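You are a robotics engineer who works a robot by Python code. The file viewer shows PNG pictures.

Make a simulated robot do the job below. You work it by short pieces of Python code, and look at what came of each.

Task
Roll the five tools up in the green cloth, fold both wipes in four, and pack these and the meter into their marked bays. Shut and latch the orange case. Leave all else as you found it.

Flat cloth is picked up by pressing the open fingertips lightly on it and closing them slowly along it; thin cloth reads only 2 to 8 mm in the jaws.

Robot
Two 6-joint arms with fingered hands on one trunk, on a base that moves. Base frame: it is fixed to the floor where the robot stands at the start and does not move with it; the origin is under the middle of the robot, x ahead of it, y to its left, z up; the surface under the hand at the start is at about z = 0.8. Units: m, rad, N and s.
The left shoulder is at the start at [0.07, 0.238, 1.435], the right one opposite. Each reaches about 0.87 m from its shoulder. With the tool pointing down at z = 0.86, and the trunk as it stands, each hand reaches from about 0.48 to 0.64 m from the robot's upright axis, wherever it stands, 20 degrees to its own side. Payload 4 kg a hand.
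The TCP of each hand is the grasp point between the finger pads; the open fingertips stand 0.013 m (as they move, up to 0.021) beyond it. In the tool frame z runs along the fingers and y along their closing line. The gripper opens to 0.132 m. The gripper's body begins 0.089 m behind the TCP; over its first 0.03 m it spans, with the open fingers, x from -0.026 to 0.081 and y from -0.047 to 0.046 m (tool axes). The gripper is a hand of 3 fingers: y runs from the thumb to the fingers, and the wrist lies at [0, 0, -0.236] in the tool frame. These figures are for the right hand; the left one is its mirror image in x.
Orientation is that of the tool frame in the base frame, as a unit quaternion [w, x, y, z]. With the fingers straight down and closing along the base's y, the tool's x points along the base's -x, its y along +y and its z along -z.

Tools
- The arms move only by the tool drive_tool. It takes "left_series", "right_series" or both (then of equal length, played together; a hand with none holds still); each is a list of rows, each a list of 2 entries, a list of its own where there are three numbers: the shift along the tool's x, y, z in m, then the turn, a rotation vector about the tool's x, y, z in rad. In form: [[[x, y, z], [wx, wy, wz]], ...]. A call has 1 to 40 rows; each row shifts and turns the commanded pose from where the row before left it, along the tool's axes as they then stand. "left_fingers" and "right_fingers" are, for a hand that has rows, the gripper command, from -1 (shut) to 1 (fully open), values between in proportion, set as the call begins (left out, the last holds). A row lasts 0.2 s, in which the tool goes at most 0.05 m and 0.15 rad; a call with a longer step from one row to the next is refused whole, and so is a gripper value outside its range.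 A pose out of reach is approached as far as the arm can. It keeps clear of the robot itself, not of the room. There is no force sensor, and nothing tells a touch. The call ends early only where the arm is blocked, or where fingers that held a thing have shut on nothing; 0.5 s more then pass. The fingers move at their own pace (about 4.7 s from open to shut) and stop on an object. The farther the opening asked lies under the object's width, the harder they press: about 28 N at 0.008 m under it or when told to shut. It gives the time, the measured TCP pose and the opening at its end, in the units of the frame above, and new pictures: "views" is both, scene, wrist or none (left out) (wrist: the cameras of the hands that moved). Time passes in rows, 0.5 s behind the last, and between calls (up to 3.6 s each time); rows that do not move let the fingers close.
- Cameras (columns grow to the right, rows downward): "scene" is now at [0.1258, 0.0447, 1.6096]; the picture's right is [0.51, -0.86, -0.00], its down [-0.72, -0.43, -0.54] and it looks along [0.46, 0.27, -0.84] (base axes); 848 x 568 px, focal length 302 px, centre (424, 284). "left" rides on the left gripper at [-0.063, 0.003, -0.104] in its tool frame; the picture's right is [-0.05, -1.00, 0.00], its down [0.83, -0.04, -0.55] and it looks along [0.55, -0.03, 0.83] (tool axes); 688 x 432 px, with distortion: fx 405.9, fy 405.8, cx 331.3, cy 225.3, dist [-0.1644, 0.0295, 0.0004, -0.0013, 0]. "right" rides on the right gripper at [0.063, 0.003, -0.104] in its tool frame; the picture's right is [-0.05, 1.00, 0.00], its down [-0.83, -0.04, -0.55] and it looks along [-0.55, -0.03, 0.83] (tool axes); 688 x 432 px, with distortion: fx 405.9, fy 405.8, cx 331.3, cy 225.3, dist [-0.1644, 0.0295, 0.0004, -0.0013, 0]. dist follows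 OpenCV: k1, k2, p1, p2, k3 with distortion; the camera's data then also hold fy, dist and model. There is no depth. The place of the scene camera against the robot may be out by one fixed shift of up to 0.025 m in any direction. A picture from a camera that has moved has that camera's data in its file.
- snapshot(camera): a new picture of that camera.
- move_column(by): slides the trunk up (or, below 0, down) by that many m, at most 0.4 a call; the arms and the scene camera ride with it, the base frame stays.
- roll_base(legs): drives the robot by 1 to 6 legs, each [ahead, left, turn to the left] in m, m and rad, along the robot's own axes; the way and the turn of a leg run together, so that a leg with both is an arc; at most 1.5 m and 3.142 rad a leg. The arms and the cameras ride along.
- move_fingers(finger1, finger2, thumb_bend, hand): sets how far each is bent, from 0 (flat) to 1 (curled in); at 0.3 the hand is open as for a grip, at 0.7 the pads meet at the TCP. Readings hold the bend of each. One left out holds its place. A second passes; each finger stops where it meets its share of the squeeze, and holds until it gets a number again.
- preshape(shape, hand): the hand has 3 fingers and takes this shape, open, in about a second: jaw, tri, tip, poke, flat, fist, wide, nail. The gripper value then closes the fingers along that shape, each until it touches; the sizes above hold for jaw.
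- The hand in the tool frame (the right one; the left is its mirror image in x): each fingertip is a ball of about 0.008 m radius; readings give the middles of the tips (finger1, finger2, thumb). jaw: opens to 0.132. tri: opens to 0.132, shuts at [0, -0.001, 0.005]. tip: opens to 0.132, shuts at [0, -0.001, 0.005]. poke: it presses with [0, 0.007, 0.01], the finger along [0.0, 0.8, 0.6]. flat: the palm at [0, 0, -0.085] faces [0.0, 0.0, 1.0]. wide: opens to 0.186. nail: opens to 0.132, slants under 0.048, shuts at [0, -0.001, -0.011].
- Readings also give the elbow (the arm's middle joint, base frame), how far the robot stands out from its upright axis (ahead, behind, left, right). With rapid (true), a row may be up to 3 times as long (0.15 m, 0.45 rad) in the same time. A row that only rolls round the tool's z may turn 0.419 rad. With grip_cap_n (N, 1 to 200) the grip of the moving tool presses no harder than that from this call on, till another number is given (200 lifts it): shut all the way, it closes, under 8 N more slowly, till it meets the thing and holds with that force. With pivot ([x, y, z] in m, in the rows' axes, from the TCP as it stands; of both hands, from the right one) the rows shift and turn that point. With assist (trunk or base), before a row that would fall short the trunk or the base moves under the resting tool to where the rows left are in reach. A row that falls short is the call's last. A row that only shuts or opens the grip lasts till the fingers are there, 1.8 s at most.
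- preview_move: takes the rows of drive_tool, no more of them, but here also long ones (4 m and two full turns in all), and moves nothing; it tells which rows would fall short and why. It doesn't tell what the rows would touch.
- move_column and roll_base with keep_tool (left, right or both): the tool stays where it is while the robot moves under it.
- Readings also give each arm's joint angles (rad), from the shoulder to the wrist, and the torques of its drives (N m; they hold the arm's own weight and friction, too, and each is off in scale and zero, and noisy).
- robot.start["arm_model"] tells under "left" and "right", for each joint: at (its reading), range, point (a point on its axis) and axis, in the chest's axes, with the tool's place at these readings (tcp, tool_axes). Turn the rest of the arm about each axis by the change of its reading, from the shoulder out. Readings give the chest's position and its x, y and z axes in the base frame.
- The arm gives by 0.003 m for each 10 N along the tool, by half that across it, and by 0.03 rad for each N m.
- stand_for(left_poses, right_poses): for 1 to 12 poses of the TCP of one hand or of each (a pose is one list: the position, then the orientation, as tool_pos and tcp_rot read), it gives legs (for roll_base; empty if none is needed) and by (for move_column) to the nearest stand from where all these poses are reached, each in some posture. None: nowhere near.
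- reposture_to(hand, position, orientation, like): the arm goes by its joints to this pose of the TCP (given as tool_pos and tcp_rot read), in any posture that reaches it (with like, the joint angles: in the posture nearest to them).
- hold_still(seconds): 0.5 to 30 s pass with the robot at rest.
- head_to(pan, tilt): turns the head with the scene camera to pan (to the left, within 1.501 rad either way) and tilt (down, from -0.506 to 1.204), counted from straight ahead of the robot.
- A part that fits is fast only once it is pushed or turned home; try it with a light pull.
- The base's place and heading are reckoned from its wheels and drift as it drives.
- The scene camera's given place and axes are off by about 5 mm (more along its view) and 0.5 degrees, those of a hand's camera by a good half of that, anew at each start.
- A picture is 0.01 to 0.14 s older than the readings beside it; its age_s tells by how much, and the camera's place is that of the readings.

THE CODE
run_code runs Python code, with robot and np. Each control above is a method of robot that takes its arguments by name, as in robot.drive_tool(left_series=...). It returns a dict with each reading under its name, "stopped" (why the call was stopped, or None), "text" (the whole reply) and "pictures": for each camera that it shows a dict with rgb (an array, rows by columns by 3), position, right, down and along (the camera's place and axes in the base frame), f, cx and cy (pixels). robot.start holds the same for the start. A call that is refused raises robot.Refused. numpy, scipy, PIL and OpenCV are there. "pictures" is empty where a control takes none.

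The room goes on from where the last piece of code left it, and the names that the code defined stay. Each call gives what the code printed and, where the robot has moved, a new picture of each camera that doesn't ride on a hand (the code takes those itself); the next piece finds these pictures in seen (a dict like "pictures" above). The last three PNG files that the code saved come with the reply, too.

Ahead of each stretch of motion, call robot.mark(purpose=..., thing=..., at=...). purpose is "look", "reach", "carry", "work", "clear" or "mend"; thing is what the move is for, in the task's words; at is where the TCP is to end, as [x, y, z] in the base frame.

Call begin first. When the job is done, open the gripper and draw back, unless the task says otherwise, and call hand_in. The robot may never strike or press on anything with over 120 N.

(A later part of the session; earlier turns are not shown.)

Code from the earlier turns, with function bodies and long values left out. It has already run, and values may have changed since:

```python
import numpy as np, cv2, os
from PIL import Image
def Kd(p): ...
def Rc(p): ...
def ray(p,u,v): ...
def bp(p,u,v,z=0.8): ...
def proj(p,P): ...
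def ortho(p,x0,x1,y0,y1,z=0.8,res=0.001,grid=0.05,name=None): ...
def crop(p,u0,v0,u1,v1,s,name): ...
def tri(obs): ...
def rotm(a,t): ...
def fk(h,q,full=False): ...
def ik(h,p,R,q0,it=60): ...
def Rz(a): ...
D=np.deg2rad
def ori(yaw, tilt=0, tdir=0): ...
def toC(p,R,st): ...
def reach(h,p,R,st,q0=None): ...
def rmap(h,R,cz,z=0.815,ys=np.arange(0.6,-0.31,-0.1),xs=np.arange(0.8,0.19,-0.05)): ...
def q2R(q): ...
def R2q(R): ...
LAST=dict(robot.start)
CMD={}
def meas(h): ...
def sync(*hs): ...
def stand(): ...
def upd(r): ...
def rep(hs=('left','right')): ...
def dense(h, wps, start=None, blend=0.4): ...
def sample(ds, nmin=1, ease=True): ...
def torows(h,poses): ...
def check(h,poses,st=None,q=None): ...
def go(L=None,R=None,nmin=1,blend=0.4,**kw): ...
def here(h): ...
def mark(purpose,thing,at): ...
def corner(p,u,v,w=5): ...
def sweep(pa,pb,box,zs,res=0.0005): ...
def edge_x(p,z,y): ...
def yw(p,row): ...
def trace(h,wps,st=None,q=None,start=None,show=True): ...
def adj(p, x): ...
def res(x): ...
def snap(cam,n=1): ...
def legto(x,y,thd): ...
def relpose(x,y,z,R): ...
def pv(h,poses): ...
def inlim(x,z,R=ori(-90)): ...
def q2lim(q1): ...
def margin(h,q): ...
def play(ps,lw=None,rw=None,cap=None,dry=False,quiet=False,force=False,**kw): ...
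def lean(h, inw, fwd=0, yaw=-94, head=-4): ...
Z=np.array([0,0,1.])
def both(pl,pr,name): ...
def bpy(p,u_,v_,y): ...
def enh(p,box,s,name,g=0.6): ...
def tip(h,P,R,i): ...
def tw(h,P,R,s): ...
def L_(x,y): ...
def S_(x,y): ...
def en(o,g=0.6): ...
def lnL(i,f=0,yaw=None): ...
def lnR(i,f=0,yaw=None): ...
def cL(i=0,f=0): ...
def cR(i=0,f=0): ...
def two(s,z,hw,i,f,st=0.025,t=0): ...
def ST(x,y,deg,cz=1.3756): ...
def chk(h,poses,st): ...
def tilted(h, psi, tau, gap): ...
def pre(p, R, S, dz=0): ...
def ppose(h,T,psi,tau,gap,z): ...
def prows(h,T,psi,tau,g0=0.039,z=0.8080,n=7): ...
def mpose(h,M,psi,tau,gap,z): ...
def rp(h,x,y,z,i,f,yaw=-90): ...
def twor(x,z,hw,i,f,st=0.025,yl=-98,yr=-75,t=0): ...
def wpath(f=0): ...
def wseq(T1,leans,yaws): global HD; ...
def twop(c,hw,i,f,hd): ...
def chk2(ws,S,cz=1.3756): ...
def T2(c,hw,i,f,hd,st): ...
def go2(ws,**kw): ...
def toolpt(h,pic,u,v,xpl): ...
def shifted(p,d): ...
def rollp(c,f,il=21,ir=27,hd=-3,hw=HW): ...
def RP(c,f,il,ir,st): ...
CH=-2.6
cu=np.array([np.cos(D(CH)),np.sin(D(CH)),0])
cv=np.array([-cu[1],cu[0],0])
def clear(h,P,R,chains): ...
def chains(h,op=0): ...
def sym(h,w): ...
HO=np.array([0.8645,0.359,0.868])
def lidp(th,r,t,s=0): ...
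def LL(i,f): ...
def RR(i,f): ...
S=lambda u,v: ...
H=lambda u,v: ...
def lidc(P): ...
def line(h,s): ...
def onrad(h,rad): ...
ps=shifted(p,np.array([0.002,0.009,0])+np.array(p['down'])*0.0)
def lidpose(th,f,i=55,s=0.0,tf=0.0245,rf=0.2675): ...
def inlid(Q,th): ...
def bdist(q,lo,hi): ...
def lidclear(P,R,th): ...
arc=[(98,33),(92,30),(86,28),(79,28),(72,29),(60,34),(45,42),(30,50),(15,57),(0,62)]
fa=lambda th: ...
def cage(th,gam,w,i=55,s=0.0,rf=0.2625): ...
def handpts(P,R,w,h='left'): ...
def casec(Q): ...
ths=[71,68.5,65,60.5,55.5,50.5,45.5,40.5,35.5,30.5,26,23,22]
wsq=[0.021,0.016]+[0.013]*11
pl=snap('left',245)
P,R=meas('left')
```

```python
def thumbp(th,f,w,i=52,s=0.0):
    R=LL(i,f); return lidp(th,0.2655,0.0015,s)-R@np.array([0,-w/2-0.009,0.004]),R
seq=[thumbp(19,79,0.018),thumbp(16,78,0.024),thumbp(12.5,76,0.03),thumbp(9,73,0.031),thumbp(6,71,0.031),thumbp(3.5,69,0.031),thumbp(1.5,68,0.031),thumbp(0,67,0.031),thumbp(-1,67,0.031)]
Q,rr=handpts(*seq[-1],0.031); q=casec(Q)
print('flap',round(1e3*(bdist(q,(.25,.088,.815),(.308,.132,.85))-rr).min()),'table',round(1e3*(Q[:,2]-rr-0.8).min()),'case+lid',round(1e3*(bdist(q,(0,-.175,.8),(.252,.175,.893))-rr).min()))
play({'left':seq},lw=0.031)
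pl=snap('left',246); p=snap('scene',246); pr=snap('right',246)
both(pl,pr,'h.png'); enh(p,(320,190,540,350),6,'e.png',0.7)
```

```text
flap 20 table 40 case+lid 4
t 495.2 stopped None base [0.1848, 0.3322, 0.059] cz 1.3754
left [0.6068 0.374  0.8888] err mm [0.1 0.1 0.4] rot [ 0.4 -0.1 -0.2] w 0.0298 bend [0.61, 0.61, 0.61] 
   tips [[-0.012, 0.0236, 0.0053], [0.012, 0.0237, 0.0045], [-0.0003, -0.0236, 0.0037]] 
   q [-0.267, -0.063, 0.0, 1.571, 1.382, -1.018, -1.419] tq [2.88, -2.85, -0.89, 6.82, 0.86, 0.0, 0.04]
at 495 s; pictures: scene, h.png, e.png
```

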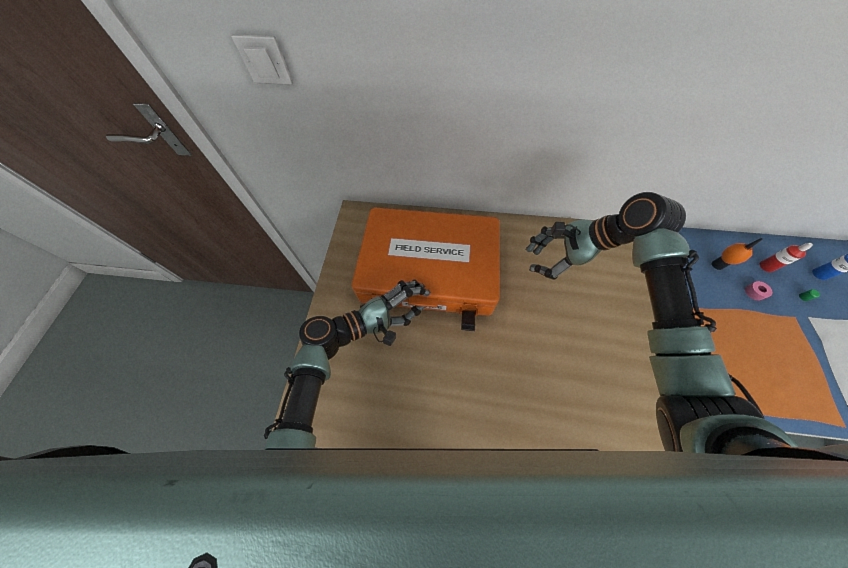

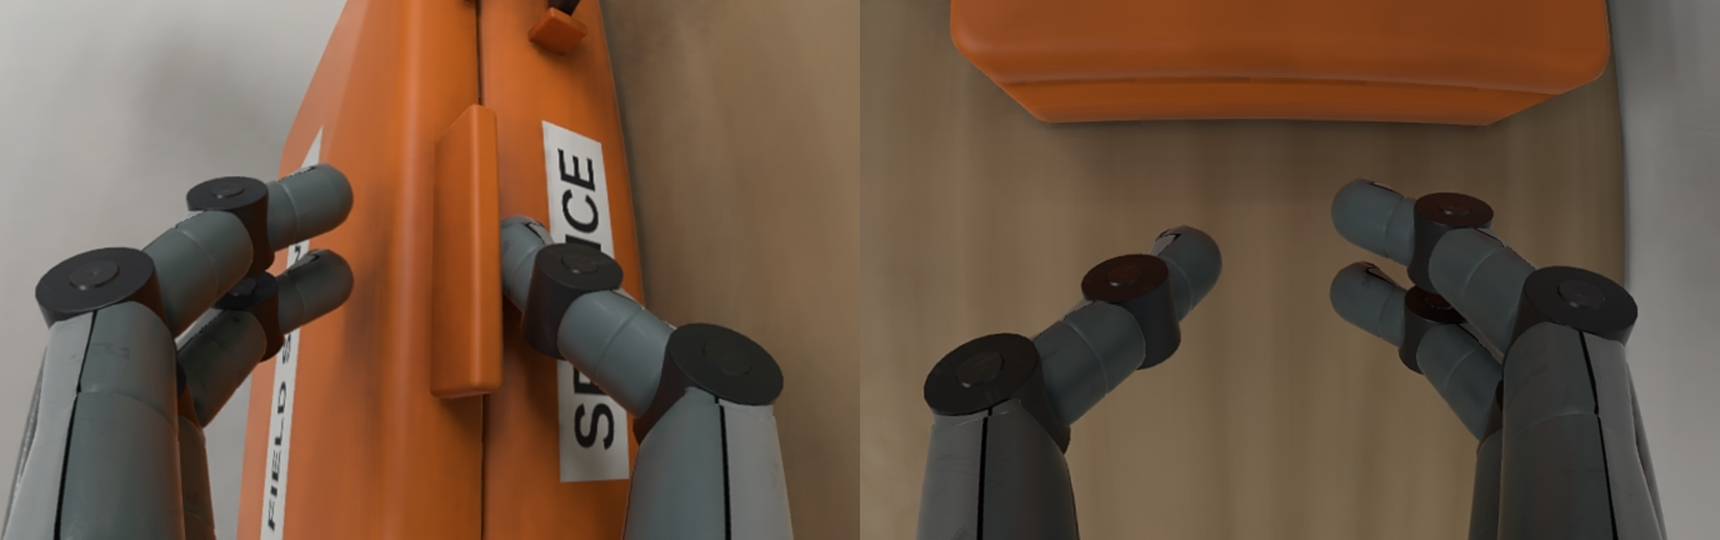

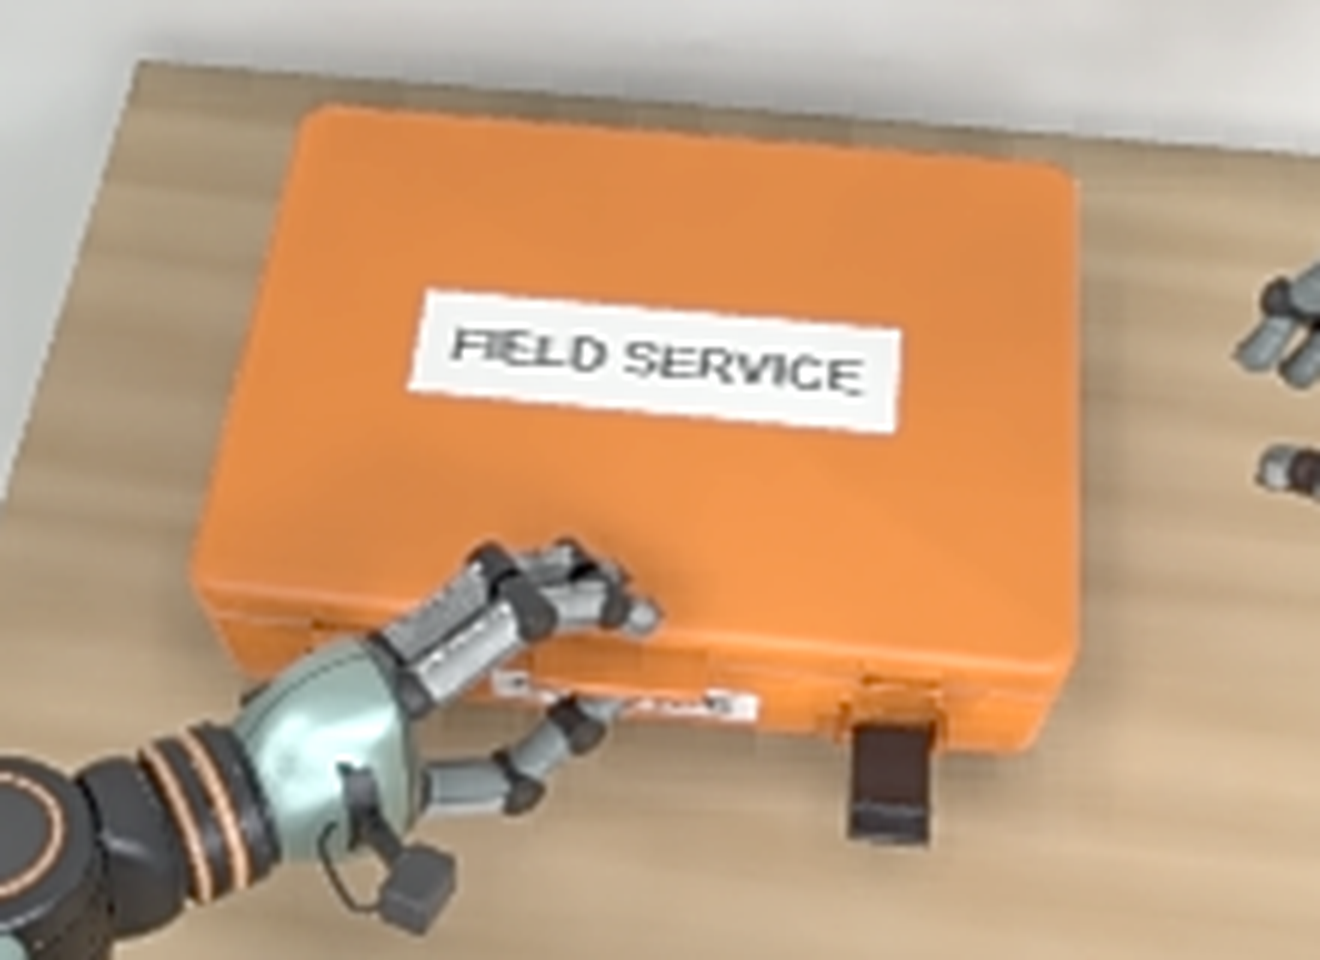

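```python
def casep(a,s,z): return np.array([HO[0],HO[1],0])-cu*a+cv*s+Z*z
ps=shifted(p,np.array([0.002,0.009,0])+np.array(p['down'])*0.004)
S2=lambda u,v:(ps,320+(u-2.5)/6,190+(v-2.5)/6)
enh(pl,(380,0,520,70),9,'h.png',0.7)
Q,e=tri([(pl,(586)/1.25,28/1.25),S2(843,727)]); print('bracket',casec(Q).round(4),e)
Q,e=tri([(pl,(543)/1.25,121/1.25),S2(760,694)]); print('label corner',casec(Q).round(4),e)
def thp(h,a,s,z,i,f,w):
    R=lean(h,i,f,CH-90,CH); return casep(a,s,z)-R@np.array([0,-w/2-0.009,0.004]),R
for st_ in (stand(),ST(0.10,0.355,-2.6)):
  for h,s in (('left',0.113),('right',-0.117)):
    for i in (25,35,45):
        print(h,i,chk(h,[thp(h,a,s,z,i,f,0.12) for a,z,f in [(0.325,0.85,48),(0.30,0.815,48),(0.30,0.85,32),(0.272,0.872,15)]],st_))
```

```text
bracket [ 0.2615 -0.097   0.8246] [array([-2.5,  2.1]), array([0.1, 0.6])]
label corner [ 0.2522 -0.0588  0.8381] [array([ 3.9, -4.2]), array([-0.4, -0.8])]
left 25 ([(0.0, 0.22), (0.0, 0.2), (0.0, 0.18), (0.0, 0.14)], array([ 0.09, -0.03,  0.  ,  1.7 ,  0.43, -1.58, -0.11]))
left 35 ([(0.0, 0.36), (0.0, 0.32), (0.0, 0.3), (0.0, 0.25)], array([ 0.11,  0.08,  0.  ,  1.61,  0.71, -1.54, -0.15]))
left 45 ([(0.0, 0.45), (0.0, 0.39), (0.0, 0.38), (0.0, 0.33)], array([ 0.15,  0.15,  0.  ,  1.47,  0.96, -1.51, -0.23]))
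right 25 ([(0.0, -0.13), (0.0, -0.05), (0.0, -0.05), (0.0, 0.04)], array([-0.05, -0.14,  0.  ,  1.85,  0.28, -1.52,  0.05]))
right 35 ([(0.0, 0.09), (0.0, 0.12), (0.0, 0.14), (0.0, 0.18)], array([-0.05,  0.  ,  0.  ,  1.79,  0.59, -1.44,  0.04]))
right 45 ([(0.0, 0.25), (0.0, 0.24), (0.0, 0.27), (0.0, 0.28)], array([-0.04,  0.11,  0.  ,  1.7 ,  0.88, -1.36, -0.04]))
left 25 ([(0.0, 0.23), (0.0, 0.22), (0.0, 0.22), (0.0, 0.21)], array([ 0.26,  0.04,  0.  ,  1.48,  0.48, -1.49, -0.04]))
left 35 ([(0.0, 0.36), (0.0, 0.32), (0.0, 0.33), (0.0, 0.3)], array([ 0.28,  0.12,  0.  ,  1.38,  0.74, -1.45, -0.11]))
left 45 ([(0.0, 0.44), (0.0, 0.39), (0.0, 0.4), (0.0, 0.36)], array([ 0.32,  0.18,  0.  ,  1.24,  0.99, -1.42, -0.24]))
right 25 ([(0.0, -0.06), (0.0, -0.01), (0.0, -0.02), (0.0, 0.03)], array([ 0.27, -0.15,  0.  ,  1.47,  0.29, -1.48, -0.03]))
right 35 ([(0.0, 0.1), (0.0, 0.11), (0.0, 0.11), (0.0, 0.13)], array([ 0.28, -0.05,  0.  ,  1.4 ,  0.57, -1.44, -0.08]))
right 45 ([(0.0, 0.21), (0.0, 0.21), (0.0, 0.21), (0.0, 0.2)], array([ 0.31,  0.03,  0.  ,  1.28,  0.83, -1.4 , -0.18]))
at 495 s; pictures: h.png
```

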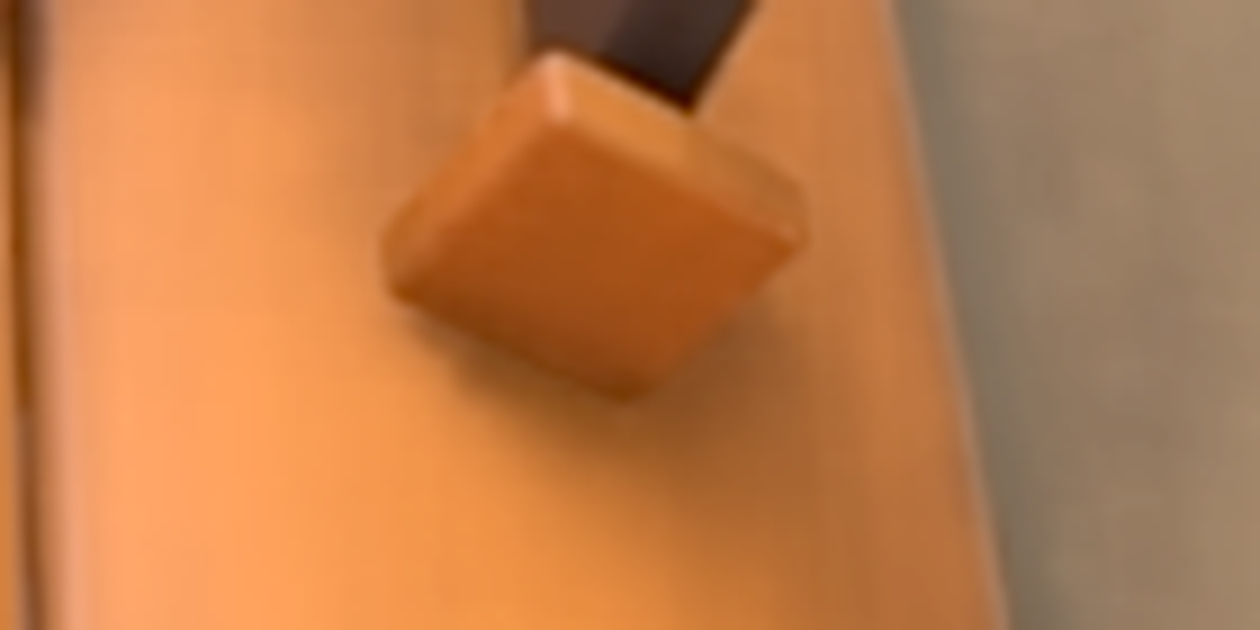

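```python
SL,SR=0.113,-0.117
aL=thp('left',0.335,SL,0.848,35,48,0.12); aR=thp('right',0.335,SR,0.848,35,48,0.12)
P0,R0=CMD['left']
Lw=[(P0-cu*0.035+Z*0.006+cv*0.005,R0,0.016),(P0-cu*0.05+Z*0.035+cv*0.06,LL(43,56),0.02),(aL[0],aL[1],0.015)]
Rw_=[((0.64,0.125,0.935),RR(32,25),0.025),((0.575,0.17,0.93),RR(35,42),0.025),(aR[0],aR[1],0.02)]
ps_=sample({'left':dense('left',Lw),'right':dense('right',Rw_)},16)
for h,w0 in (('left',0.03),('right',0.0256)):
    m=[]
    for k,(P_,R_) in enumerate(ps_[h]):
        Q,rr=handpts(P_,R_,min(0.12,w0+0.0056*(k+2)),h); q=casec(Q)
        m.append(round(1e3*min((bdist(q,lo,hi)-rr).min() for lo,hi in [((.25,.088,.815),(.308,.135,.85)),((.25,-.14,.815),(.308,-.095,.85)),((0,-.175,.8),(.252,.175,.893)),((.25,-.035,.877),(.274,.035,.884))])))
    print(h,m)
mark('reach','case latches',aL[0])
play(ps_,lw=0.12,rw=0.12)
pl=snap('left',247); p=snap('scene',247); pr=snap('right',247)
both(pl,pr,'h.png'); enh(p,(300,230,560,380),6,'e.png',0.7)
```

```text
left [8, 11, 19, 25, 32, 37, 41, 40, 35, 30, 26, 23, 21, 20, 20, 20]
right [69, 68, 66, 62, 55, 50, 49, 51, 54, 51, 39, 28, 19, 17, 18, 20]
t 499.6 stopped None base [0.1848, 0.3322, 0.059] cz 1.3754
left [0.5788 0.4871 0.902 ] err mm [ 0.  -0.3  0.5] rot [ 0.2  0.  -0.2] w 0.12 bend [0.34, 0.34, 0.34] 
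   tips [[-0.0128, 0.0673, 0.0061], [0.0121, 0.0681, 0.0045], [0.0002, -0.0696, 0.004]] 
   q [-0.442, 0.188, 0.0, 1.967, 1.023, -0.908, -0.646] tq [1.37, 1.8, -0.84, 6.49, 0.51, 0.43, -0.01]
right [0.5673 0.2523 0.9022] err mm [-0.8 -0.7  0.7] rot [ 0.2  0.1 -0. ] w 0.1194 bend [0.34, 0.34, 0.34] 
   tips [[0.0121, 0.0676, 0.0055], [-0.0122, 0.0681, 0.0051], [0.0009, -0.0691, 0.0038]] 
   q [-0.613, -0.073, 0.0, 2.072, 0.785, -0.789, -0.613] tq [-0.47, -0.91, -0.01, 5.85, 0.41, 0.31, -0.02]
at 500 s; pictures: scene, h.png, e.png
```

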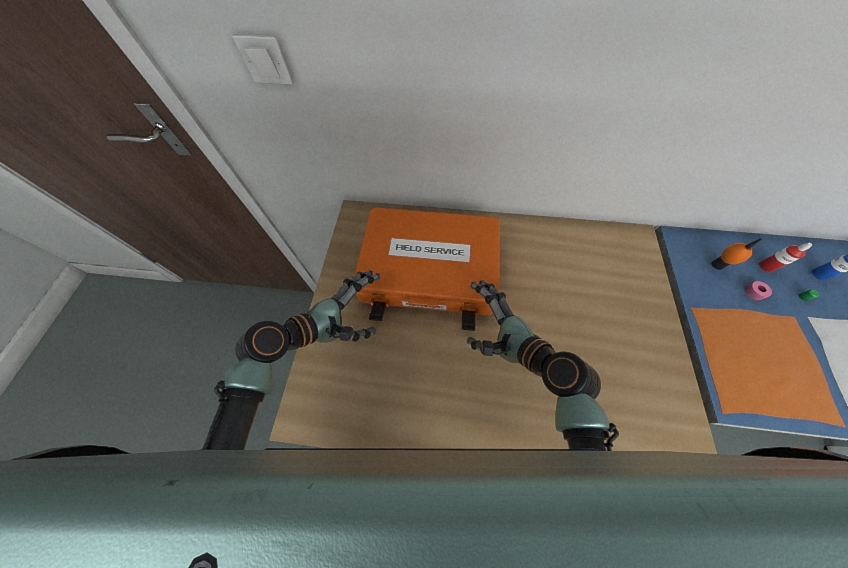

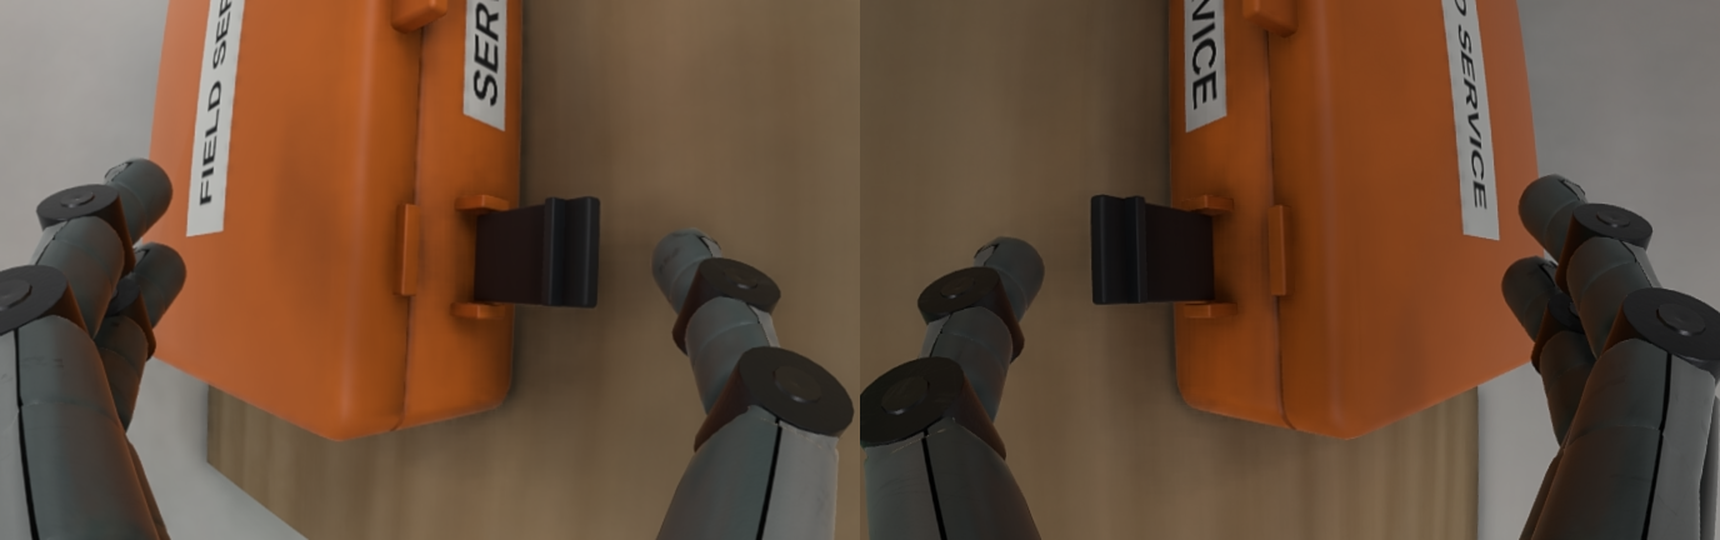

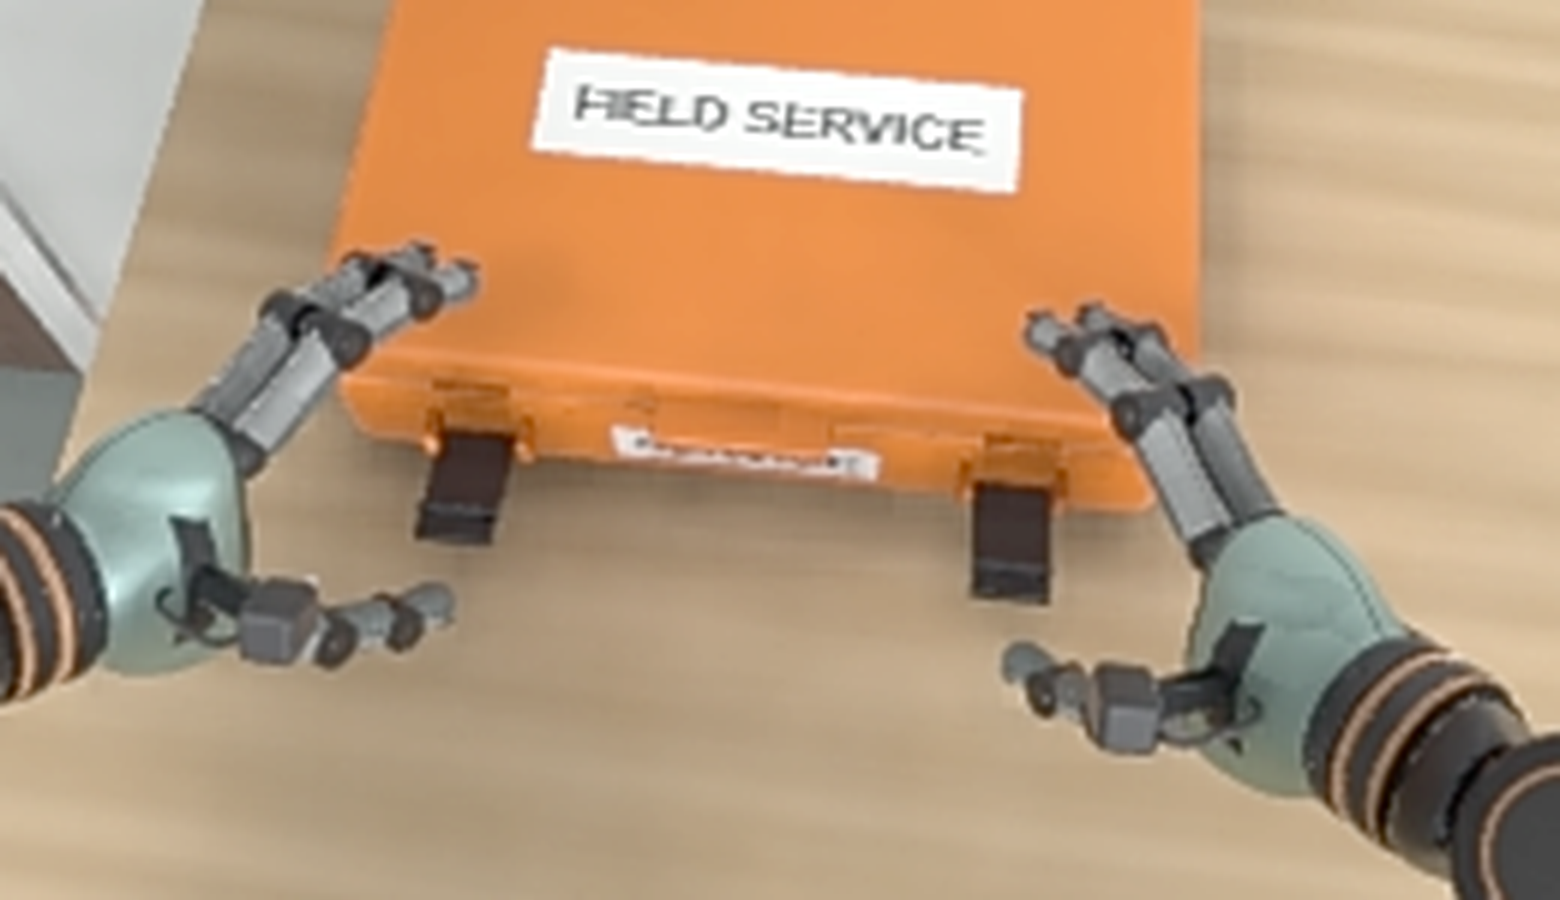

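```python
P,R=meas('left'); PR_,RR_=meas('right')
tipsw=[P+R@np.array(t) for t in LAST['left_fingertips']]+[PR_+RR_@np.array(t) for t in LAST['right_fingertips']]
for k in (0.0,0.004,0.008):
    ps=shifted(p,np.array([0.002,0.009,0])+np.array(p['down'])*k); print(k,[((proj(ps,t)-[300,230])*6+2.5).round(0).tolist() for t in tipsw])
ps=shifted(p,np.array([0.002,0.009,0])+np.array(p['down'])*0.002)
S3=lambda u,v:(ps,300+(u-2.5)/6,230+(v-2.5)/6); HL=lambda u,v:(pl,u/1.25,v/1.25); HR=lambda u,v:(pr,(u-860)/1.25,v/1.25)
for nm,o in dict(Ltip_in=[HL(597,198),S3(492,543)],Ltip_out=[HL(595,306),S3(416,540)],Lrib_in=[HL(552,198),S3(497,508)],Lbase_in=[HL(478,212),S3(515,435)],Rtip_in=[HR(1093,196),S3(972,597)],Rtip_out=[HR(1095,304),S3(1048,603)],Rrib_in=[HR(1137,197),S3(972,563)],Rbase_in=[HR(1211,213),S3(974,482)]).items():
    Q,e=tri(o); print(nm,casec(Q).round(4),e)
def onA(h,a):
    pic,u_,v_=h; o=pic['position']; d=ray(pic,u_,v_); t=(-a-(o-HO)@cu)/(d@cu); return casec(o+t*d).round(4)
for nm,h in dict(seam=HL(415,150),catch_top=HL(397,205),catch_top2=HL(396,293),br_top=HL(456,200),br_top2=HL(452,310),Rseam=HR(1270,150),Rcatch=HR(1293,205),Rcatch2=HR(1293,293),Rbr=HR(1232,200)).items(): print(nm,onA(h,0.252))
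enh(pl,(300,140,500,270),7,'h.png',0.6); enh(pr,(170,140,370,270),7,'e.png',0.6)
```

```text
0.0 [[468.0, 283.0], [420.0, 264.0], [435.0, 597.0], [1034.0, 337.0], [1086.0, 327.0], [1013.0, 658.0]]
0.004 [[468.0, 272.0], [420.0, 253.0], [435.0, 587.0], [1034.0, 326.0], [1086.0, 317.0], [1013.0, 648.0]]
0.008 [[468.0, 261.0], [420.0, 242.0], [435.0, 577.0], [1034.0, 315.0], [1086.0, 306.0], [1013.0, 637.0]]
Ltip_in [0.312  0.0944 0.8485] [array([ 2.4, -0.8]), array([-0.1, -0.4])]
Ltip_out [0.3143 0.1252 0.8517] [array([ 4.5, -2.4]), array([-0.3, -0.7])]
Lrib_in [0.2989 0.094  0.853 ] [array([ 1.2, -0.6]), array([-0.1, -0.2])]
Lbase_in [0.2625 0.0938 0.8436] [array([ 0.9, -0.7]), array([-0.1, -0.2])]
Rtip_in [ 0.3215 -0.0982  0.8679] [array([-1.1, -0.5]), array([ 0.1, -0.1])]
Rtip_out [ 0.3239 -0.126   0.8743] [array([1.8, 1.6]), array([-0.2,  0.2])]
Rrib_in [ 0.308  -0.0973  0.8676] [array([0.3, 0.2]), array([-0.,  0.])]
Rbase_in [ 0.2678 -0.0969  0.851 ] [array([2.2, 2.4]), array([-0.5,  0.3])]
seam [0.252  0.0746 0.8667]
catch_top [0.252  0.0951 0.874 ]
catch_top2 [0.252  0.1246 0.8729]
br_top [0.252  0.0888 0.8446]
br_top2 [0.252  0.1302 0.8447]
Rseam [ 0.252  -0.0738  0.8642]
Rcatch [ 0.252  -0.0951  0.8738]
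Rcatch2 [ 0.252  -0.1247  0.872 ]
Rbr [ 0.252  -0.0884  0.8431]
at 500 s; pictures: h.png, e.png
```

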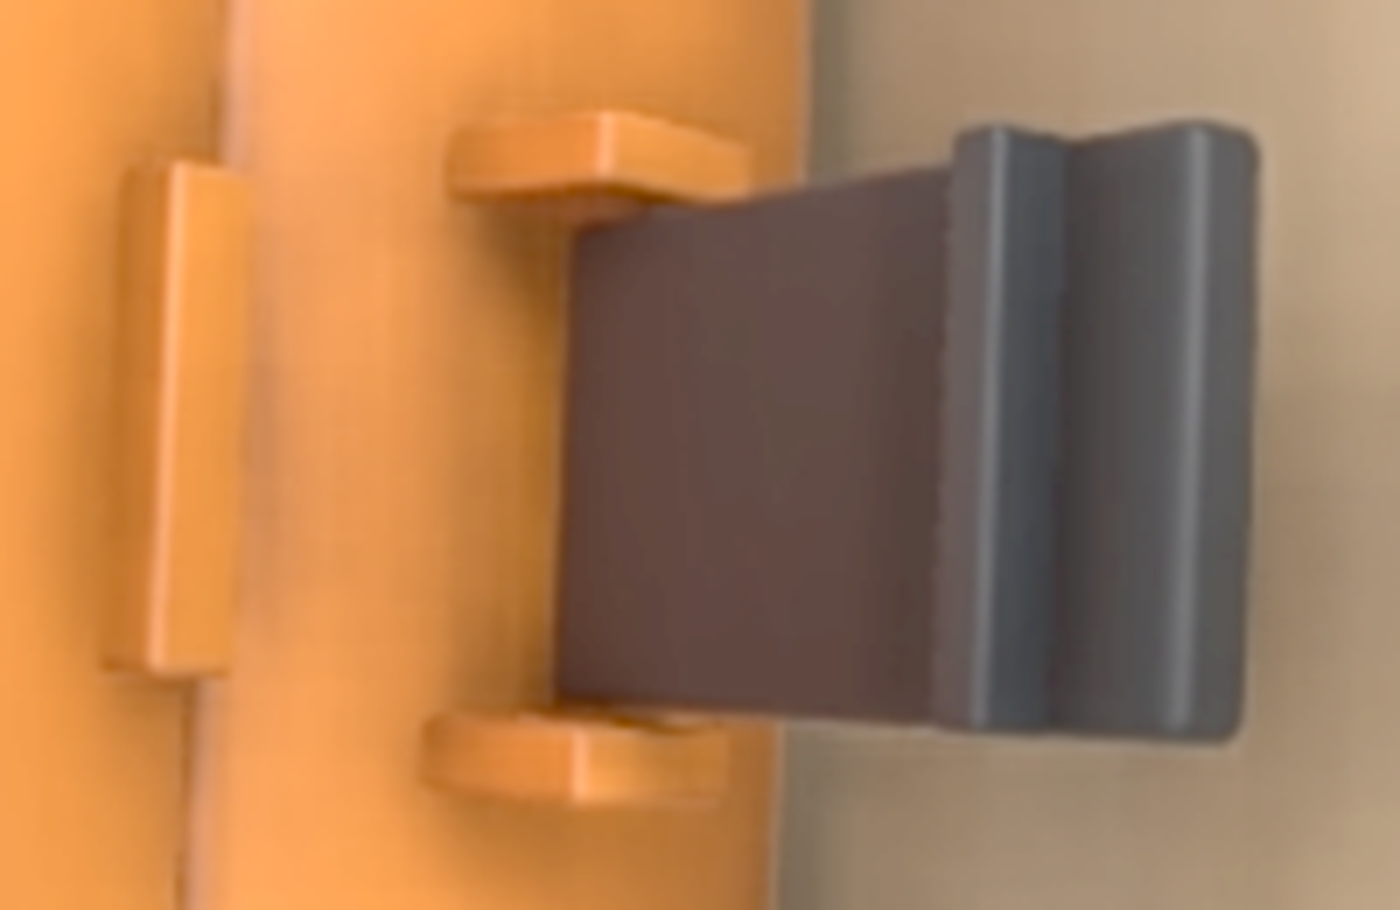

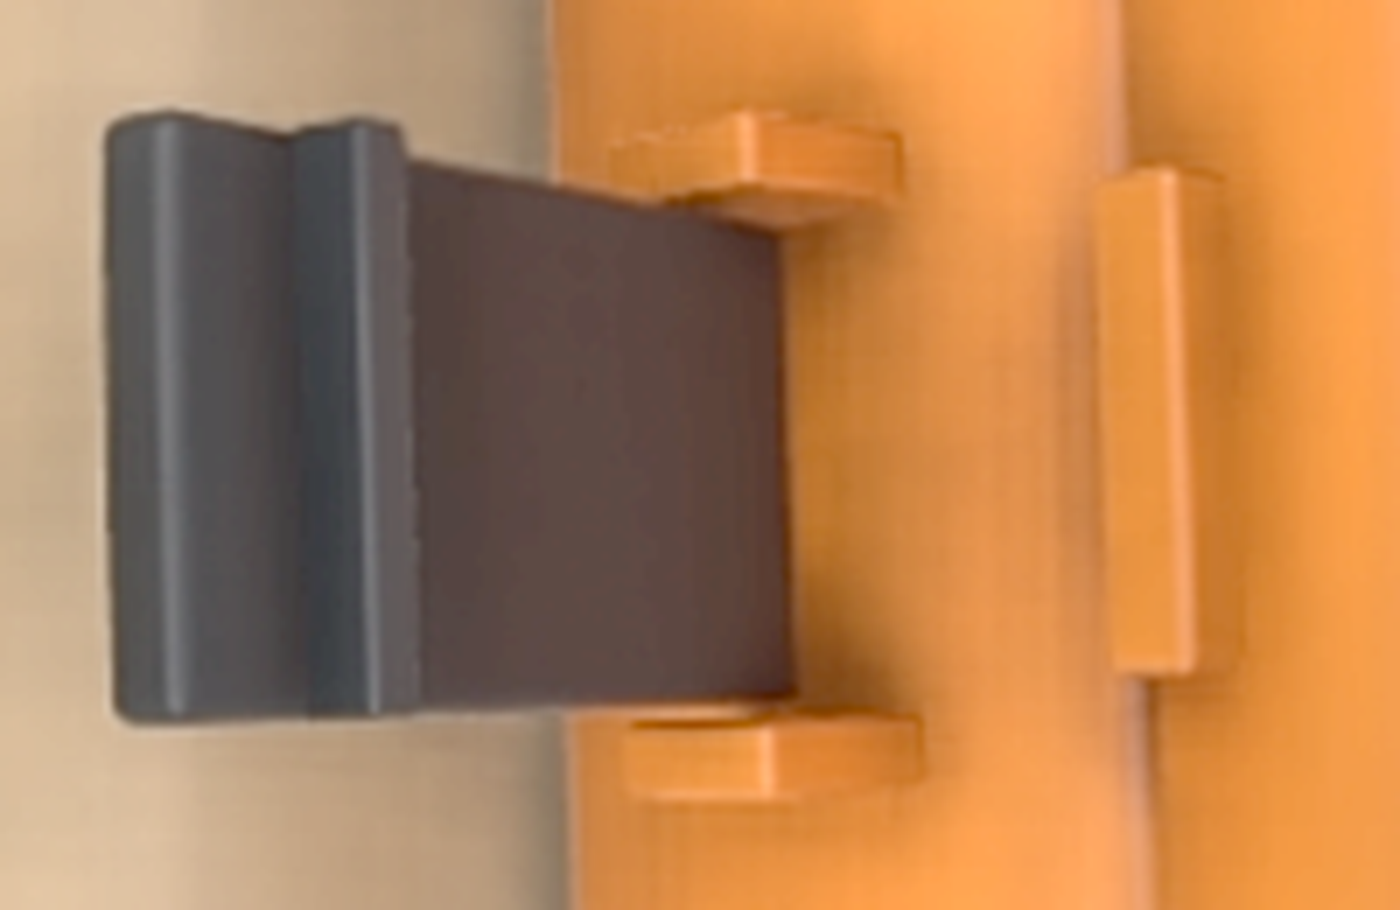

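```python
def bywidth(pic,u1,v1,u2,v2,Wd,box):
    o=pic['position']; d1=ray(pic,box[0]+(u1-3)/7,box[1]+(v1-3)/7); d2=ray(pic,box[0]+(u2-3)/7,box[1]+(v2-3)/7)
    sg=np.sign((d2-d1)@cv); t=np.linalg.lstsq(np.stack([-d1,d2],1),sg*cv*Wd,rcond=None)[0]
    return casec(o+(t[0]*d1+t[1]*d2)/2).round(4)
for Wd in (0.030,0.032):
    print(Wd,'L catch',bywidth(pl,178,162,158,672,Wd,(300,140)),'base',bywidth(pl,572,228,556,695,Wd,(300,140)),'rib',bywidth(pl,1000,125,980,732,Wd,(300,140)),'ribfoot',bywidth(pl,1072,143,1055,735,Wd,(300,140)),'tiptop',bywidth(pl,1200,120,1182,742,Wd,(300,140)),'tipbot',bywidth(pl,1258,128,1240,742,Wd,(300,140)))
    print(Wd,'R catch',bywidth(pr,1168,168,1188,673,Wd,(170,140)),'base',bywidth(pr,780,232,795,695,Wd,(170,140)),'rib',bywidth(pr,362,118,375,718,Wd,(170,140)),'ribfoot',bywidth(pr,295,135,308,720,Wd,(170,140)),'tiptop',bywidth(pr,168,112,176,724,Wd,(170,140)),'tipbot',bywidth(pr,106,120,115,722,Wd,(170,140)))
print(casec(pl['position']),casec(pr['position']),[casec(t).round(4) for t in tipsw])
```

```text
0.03 L catch [0.2562 0.11   0.8737] base [0.2626 0.1106 0.8451] rib [0.3051 0.1113 0.8637] ribfoot [0.306  0.1114 0.8581] tiptop [0.3143 0.1114 0.8604] tipbot [0.3156 0.1113 0.8569]
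0.03 R catch [ 0.2567 -0.1102  0.8723] base [ 0.2631 -0.1105  0.8438] rib [ 0.3053 -0.1107  0.8626] ribfoot [ 0.306  -0.1107  0.8571] tiptop [ 0.3141 -0.1106  0.8588] tipbot [ 0.3154 -0.1104  0.8547]
0.032 L catch [0.248  0.109  0.8662] base [0.2549 0.1096 0.8358] rib [0.3002 0.1104 0.8555] ribfoot [0.3012 0.1105 0.8496] tiptop [0.31   0.1105 0.852 ] tipbot [0.3114 0.1105 0.8483]
0.032 R catch [ 0.2485 -0.1092  0.8647] base [ 0.2554 -0.1095  0.8343] rib [ 0.3003 -0.1097  0.8544] ribfoot [ 0.3011 -0.1097  0.8485] tiptop [ 0.3097 -0.1096  0.8503] tipbot [ 0.3111 -0.1094  0.846 ]
[0.37852633 0.12425683 0.9857    ] [ 0.37946086 -0.12516136  0.98607455] [array([0.2479, 0.1007, 0.9535]), array([0.2377, 0.122 , 0.9455]), array([0.3353, 0.1132, 0.848 ]), array([ 0.2485, -0.1072,  0.954 ]), array([ 0.2381, -0.1273,  0.9452]), array([ 0.3365, -0.1169,  0.8492])]
at 500 s; pictures: none, as the robot has not moved
```

```python
def flap(phi,rho=0.042): 
    f=D(phi); return 0.260+rho*np.cos(f)+0.010*np.sin(f), 0.8345+rho*np.sin(f)-0.010*np.cos(f)
def endf(h,s,a,z,zf):
    fs=np.linspace(5,30,251); zz=[]
    for f in fs:
        P_,R_=thp(h,a,s,z,35,f,0.12); zz.append((P_+R_@np.array([0.012 if h=='left' else -0.012,0.068,0.005]))[2])
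    return float(np.interp(zf,zz,fs))
ws={}
for h,s in (('left',0.110),('right',-0.110)):
    a,z=flap(75); fe=endf(h,s,a,z,0.895)
    pts=[(0.326,0.832,48,0.012),(*flap(10),46,0.01),(*flap(30),40,0.008),(*flap(50),31,0.008),(*flap(66),22,0.008),(a,z,fe,0.004)]
    ws[h]=[(*thp(h,a_,s,z_,35,f_,0.12),st_) for a_,z_,f_,st_ in pts]
    print(h,fe,chk(h,[w[:2] for w in ws[h]],stand()),[round(float((w[0]+w[1]@np.array([0.012 if h=='left' else -0.012,0.068,0.005]))[2]),3) for w in ws[h]])
mark('work','case latches',ws['left'][-1][0])
go(L=ws['left'],R=ws['right'],cap=200)
pl=snap('left',248); p=snap('scene',248); pr=snap('right',248)
both(pl,pr,'h.png'); enh(p,(300,200,560,360),6,'e.png',0.7)
```

```text
left 12.663602251315202 ([(0.0, 0.33), (0.0, 0.31), (0.0, 0.31), (0.0, 0.29), (0.0, 0.26), (0.0, 0.24)], array([ 0.12,  0.07,  0.  ,  1.6 ,  0.7 , -1.57, -0.12])) [0.929, 0.925, 0.929, 0.924, 0.913, 0.895]
right 12.663602251315202 ([(0.0, 0.07), (0.0, 0.09), (0.0, 0.1), (0.0, 0.11), (0.0, 0.14), (0.0, 0.16)], array([-0.04, -0.02,  0.  ,  1.79,  0.57, -1.48,  0.06])) [0.929, 0.925, 0.929, 0.924, 0.913, 0.895]
t 502.7 stopped None base [0.1848, 0.3322, 0.059] cz 1.3755
left [0.6565 0.4807 0.8927] err mm [ 0.6 -0.2  1.9] rot [-0.  -0.5  0.2] w 0.1203 bend [0.34, 0.33, 0.34] 
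   tips [[-0.0128, 0.0673, 0.0061], [0.0123, 0.0688, 0.0049], [0.0002, -0.0696, 0.004]] 
   q [0.106, 0.063, 0.0, 1.625, 0.695, -1.569, -0.119] tq [5.61, 0.29, -0.88, 5.23, 0.2, 0.28, 0.05]
right [0.6449 0.2559 0.8926] err mm [-0.8 -0.6  1.8] rot [ 0.  -0.2  0.2] w 0.1184 bend [0.34, 0.33, 0.34] 
   tips [[0.0121, 0.0676, 0.0055], [-0.0123, 0.0691, 0.0052], [0.0002, -0.0677, 0.0038]] 
   q [-0.052, -0.009, 0.0, 1.805, 0.581, -1.48, 0.058] tq [9.05, -0.45, -0.06, 4.62, 0.18, 0.2, 0.03]
at 503 s; pictures: scene, h.png, e.png
```

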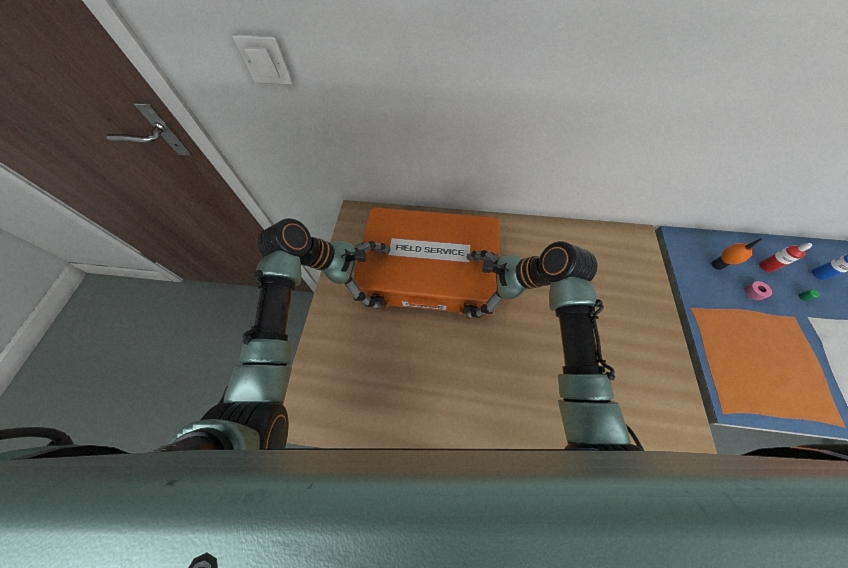

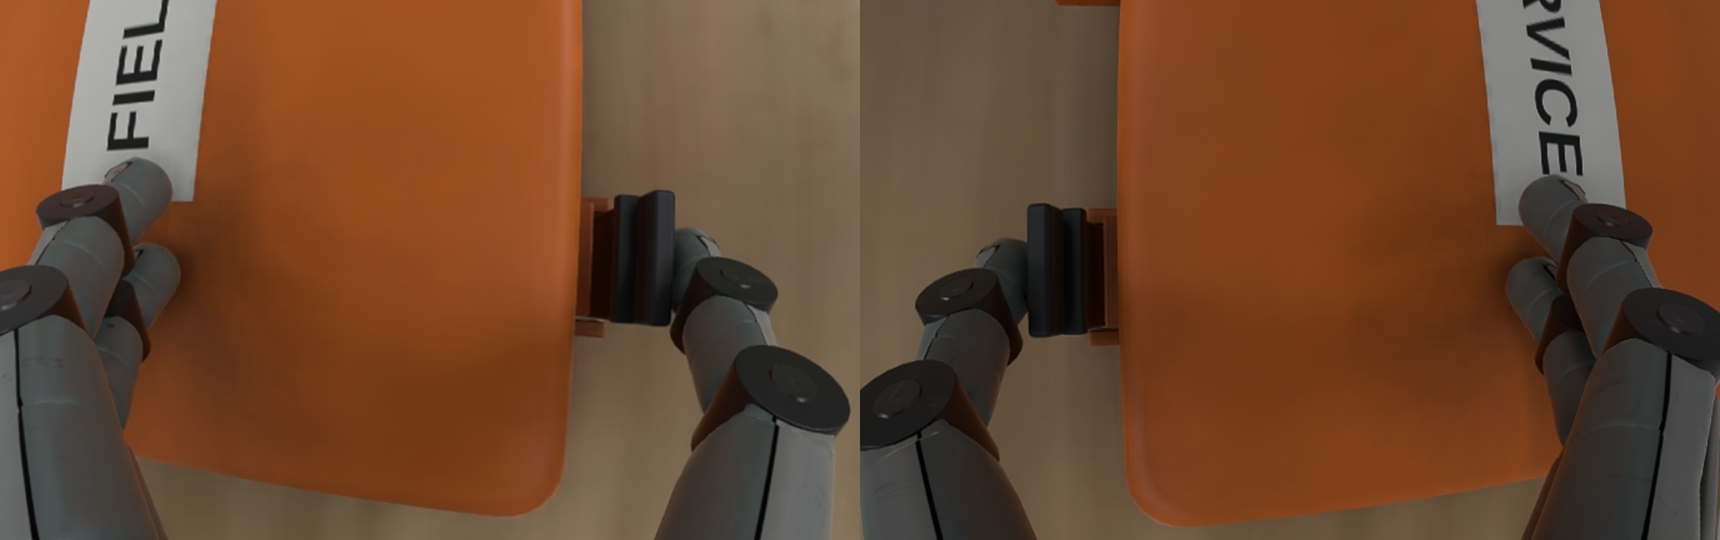

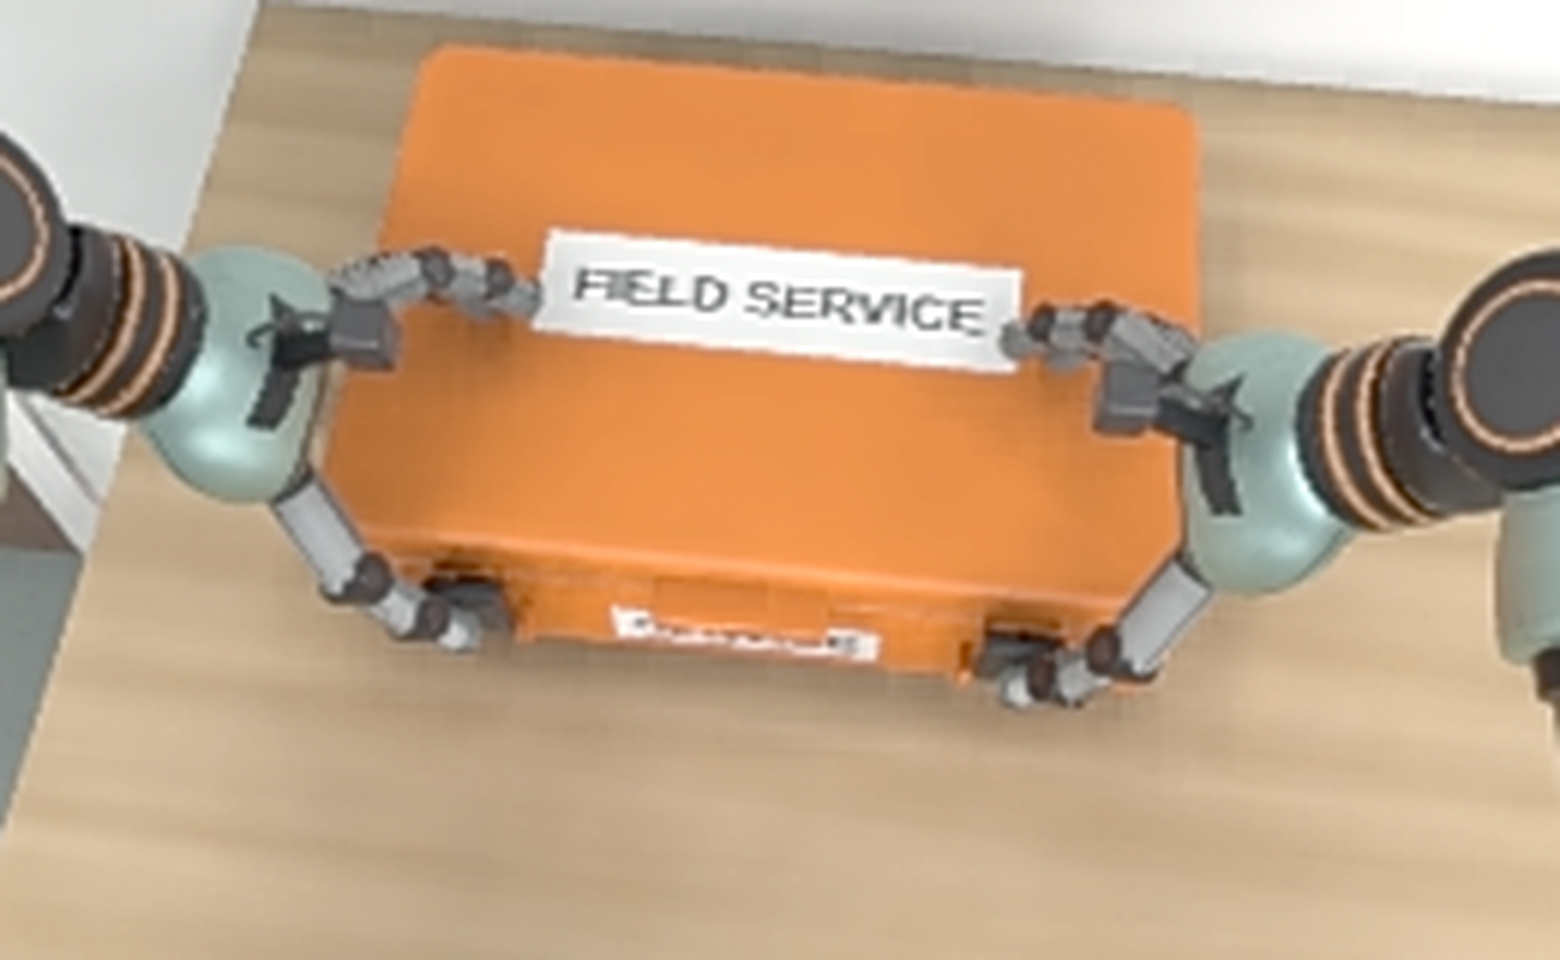

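```python
a,z=flap(76)
wl=thp('left',a,0.110,z,35,endf('left',0.11,a,z,0.891),0.12); wr=thp('right',a,-0.110,z,35,endf('right',-0.11,a,z,0.891),0.12)
mark('work','case latches',wl[0])
go(L=[(*wl,0.003)],R=[(*wr,0.003)])
r=upd(robot.move_fingers(thumb_bend=0.48,hand='left')); rep()
P,R=meas('left'); print('thumb',casec(P+R@np.array(LAST['left_fingertips'][2])).round(4))
pl=snap('left',249); p=snap('scene',249); pr=snap('right',249)
both(pl,pr,'h.png'); enh(p,(300,200,560,360),6,'e.png',0.7)
```

```text
t 503.4 stopped None base [0.1847, 0.3322, 0.059] cz 1.3756
left [0.6566 0.4807 0.8938] err mm [-0.5 -0.1  4.8] rot [ 0.2 -1.4  0.3] w 0.121 bend [0.34, 0.33, 0.33] 
   tips [[-0.0128, 0.0673, 0.0061], [0.0118, 0.0701, 0.0045], [0.0005, -0.0701, 0.0042]] 
   q [0.122, 0.059, 0.0, 1.611, 0.684, -1.587, -0.11] tq [4.35, 1.74, -0.85, 3.79, -0.35, 0.14, 0.2]
right [0.6455 0.256  0.8934] err mm [-1.4 -0.5  4.4] rot [-0.  -1.2  0.2] w 0.12 bend [0.34, 0.33, 0.34] 
   tips [[0.0121, 0.0676, 0.0055], [-0.0114, 0.0697, 0.0048], [0.0004, -0.0694, 0.0043]] 
   q [-0.037, -0.01, 0.0, 1.792, 0.578, -1.496, 0.068] tq [6.93, 0.32, -0.03, 3.06, -0.34, -0.02, 0.36]
t 504.5 stopped None base [0.1848, 0.3322, 0.059] cz 1.3755
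left [0.6546 0.4805 0.8931] err mm [-2.5 -0.3  4.1] rot [ 0. -1.  0.] w 0.1126 bend [0.34, 0.32, 0.36] 
   tips [[-0.0128, 0.0673, 0.0061], [0.0126, 0.072, 0.004], [0.0, -0.0601, 0.0058]] 
   q [0.124, 0.061, 0.0, 1.606, 0.689, -1.593, -0.11] tq [6.41, 1.64, -0.84, 4.07, -0.51, 1.66, 0.24]
right [0.6458 0.256  0.8934] err mm [-1.1 -0.5  4.4] rot [-0.1 -1.3  0.1] w 0.12 bend [0.34, 0.33, 0.34] 
   tips [[0.0121, 0.0676, 0.0055], [-0.0116, 0.0691, 0.0051], [0.0004, -0.0694, 0.0043]] 
   q [-0.035, -0.01, 0.0, 1.791, 0.578, -1.494, 0.068] tq [7.53, 0.35, 0.13, 2.72, -0.08, -0.43, 0.35]
thumb [0.2731 0.1085 0.8762]
at 505 s; pictures: scene, h.png, e.png
```

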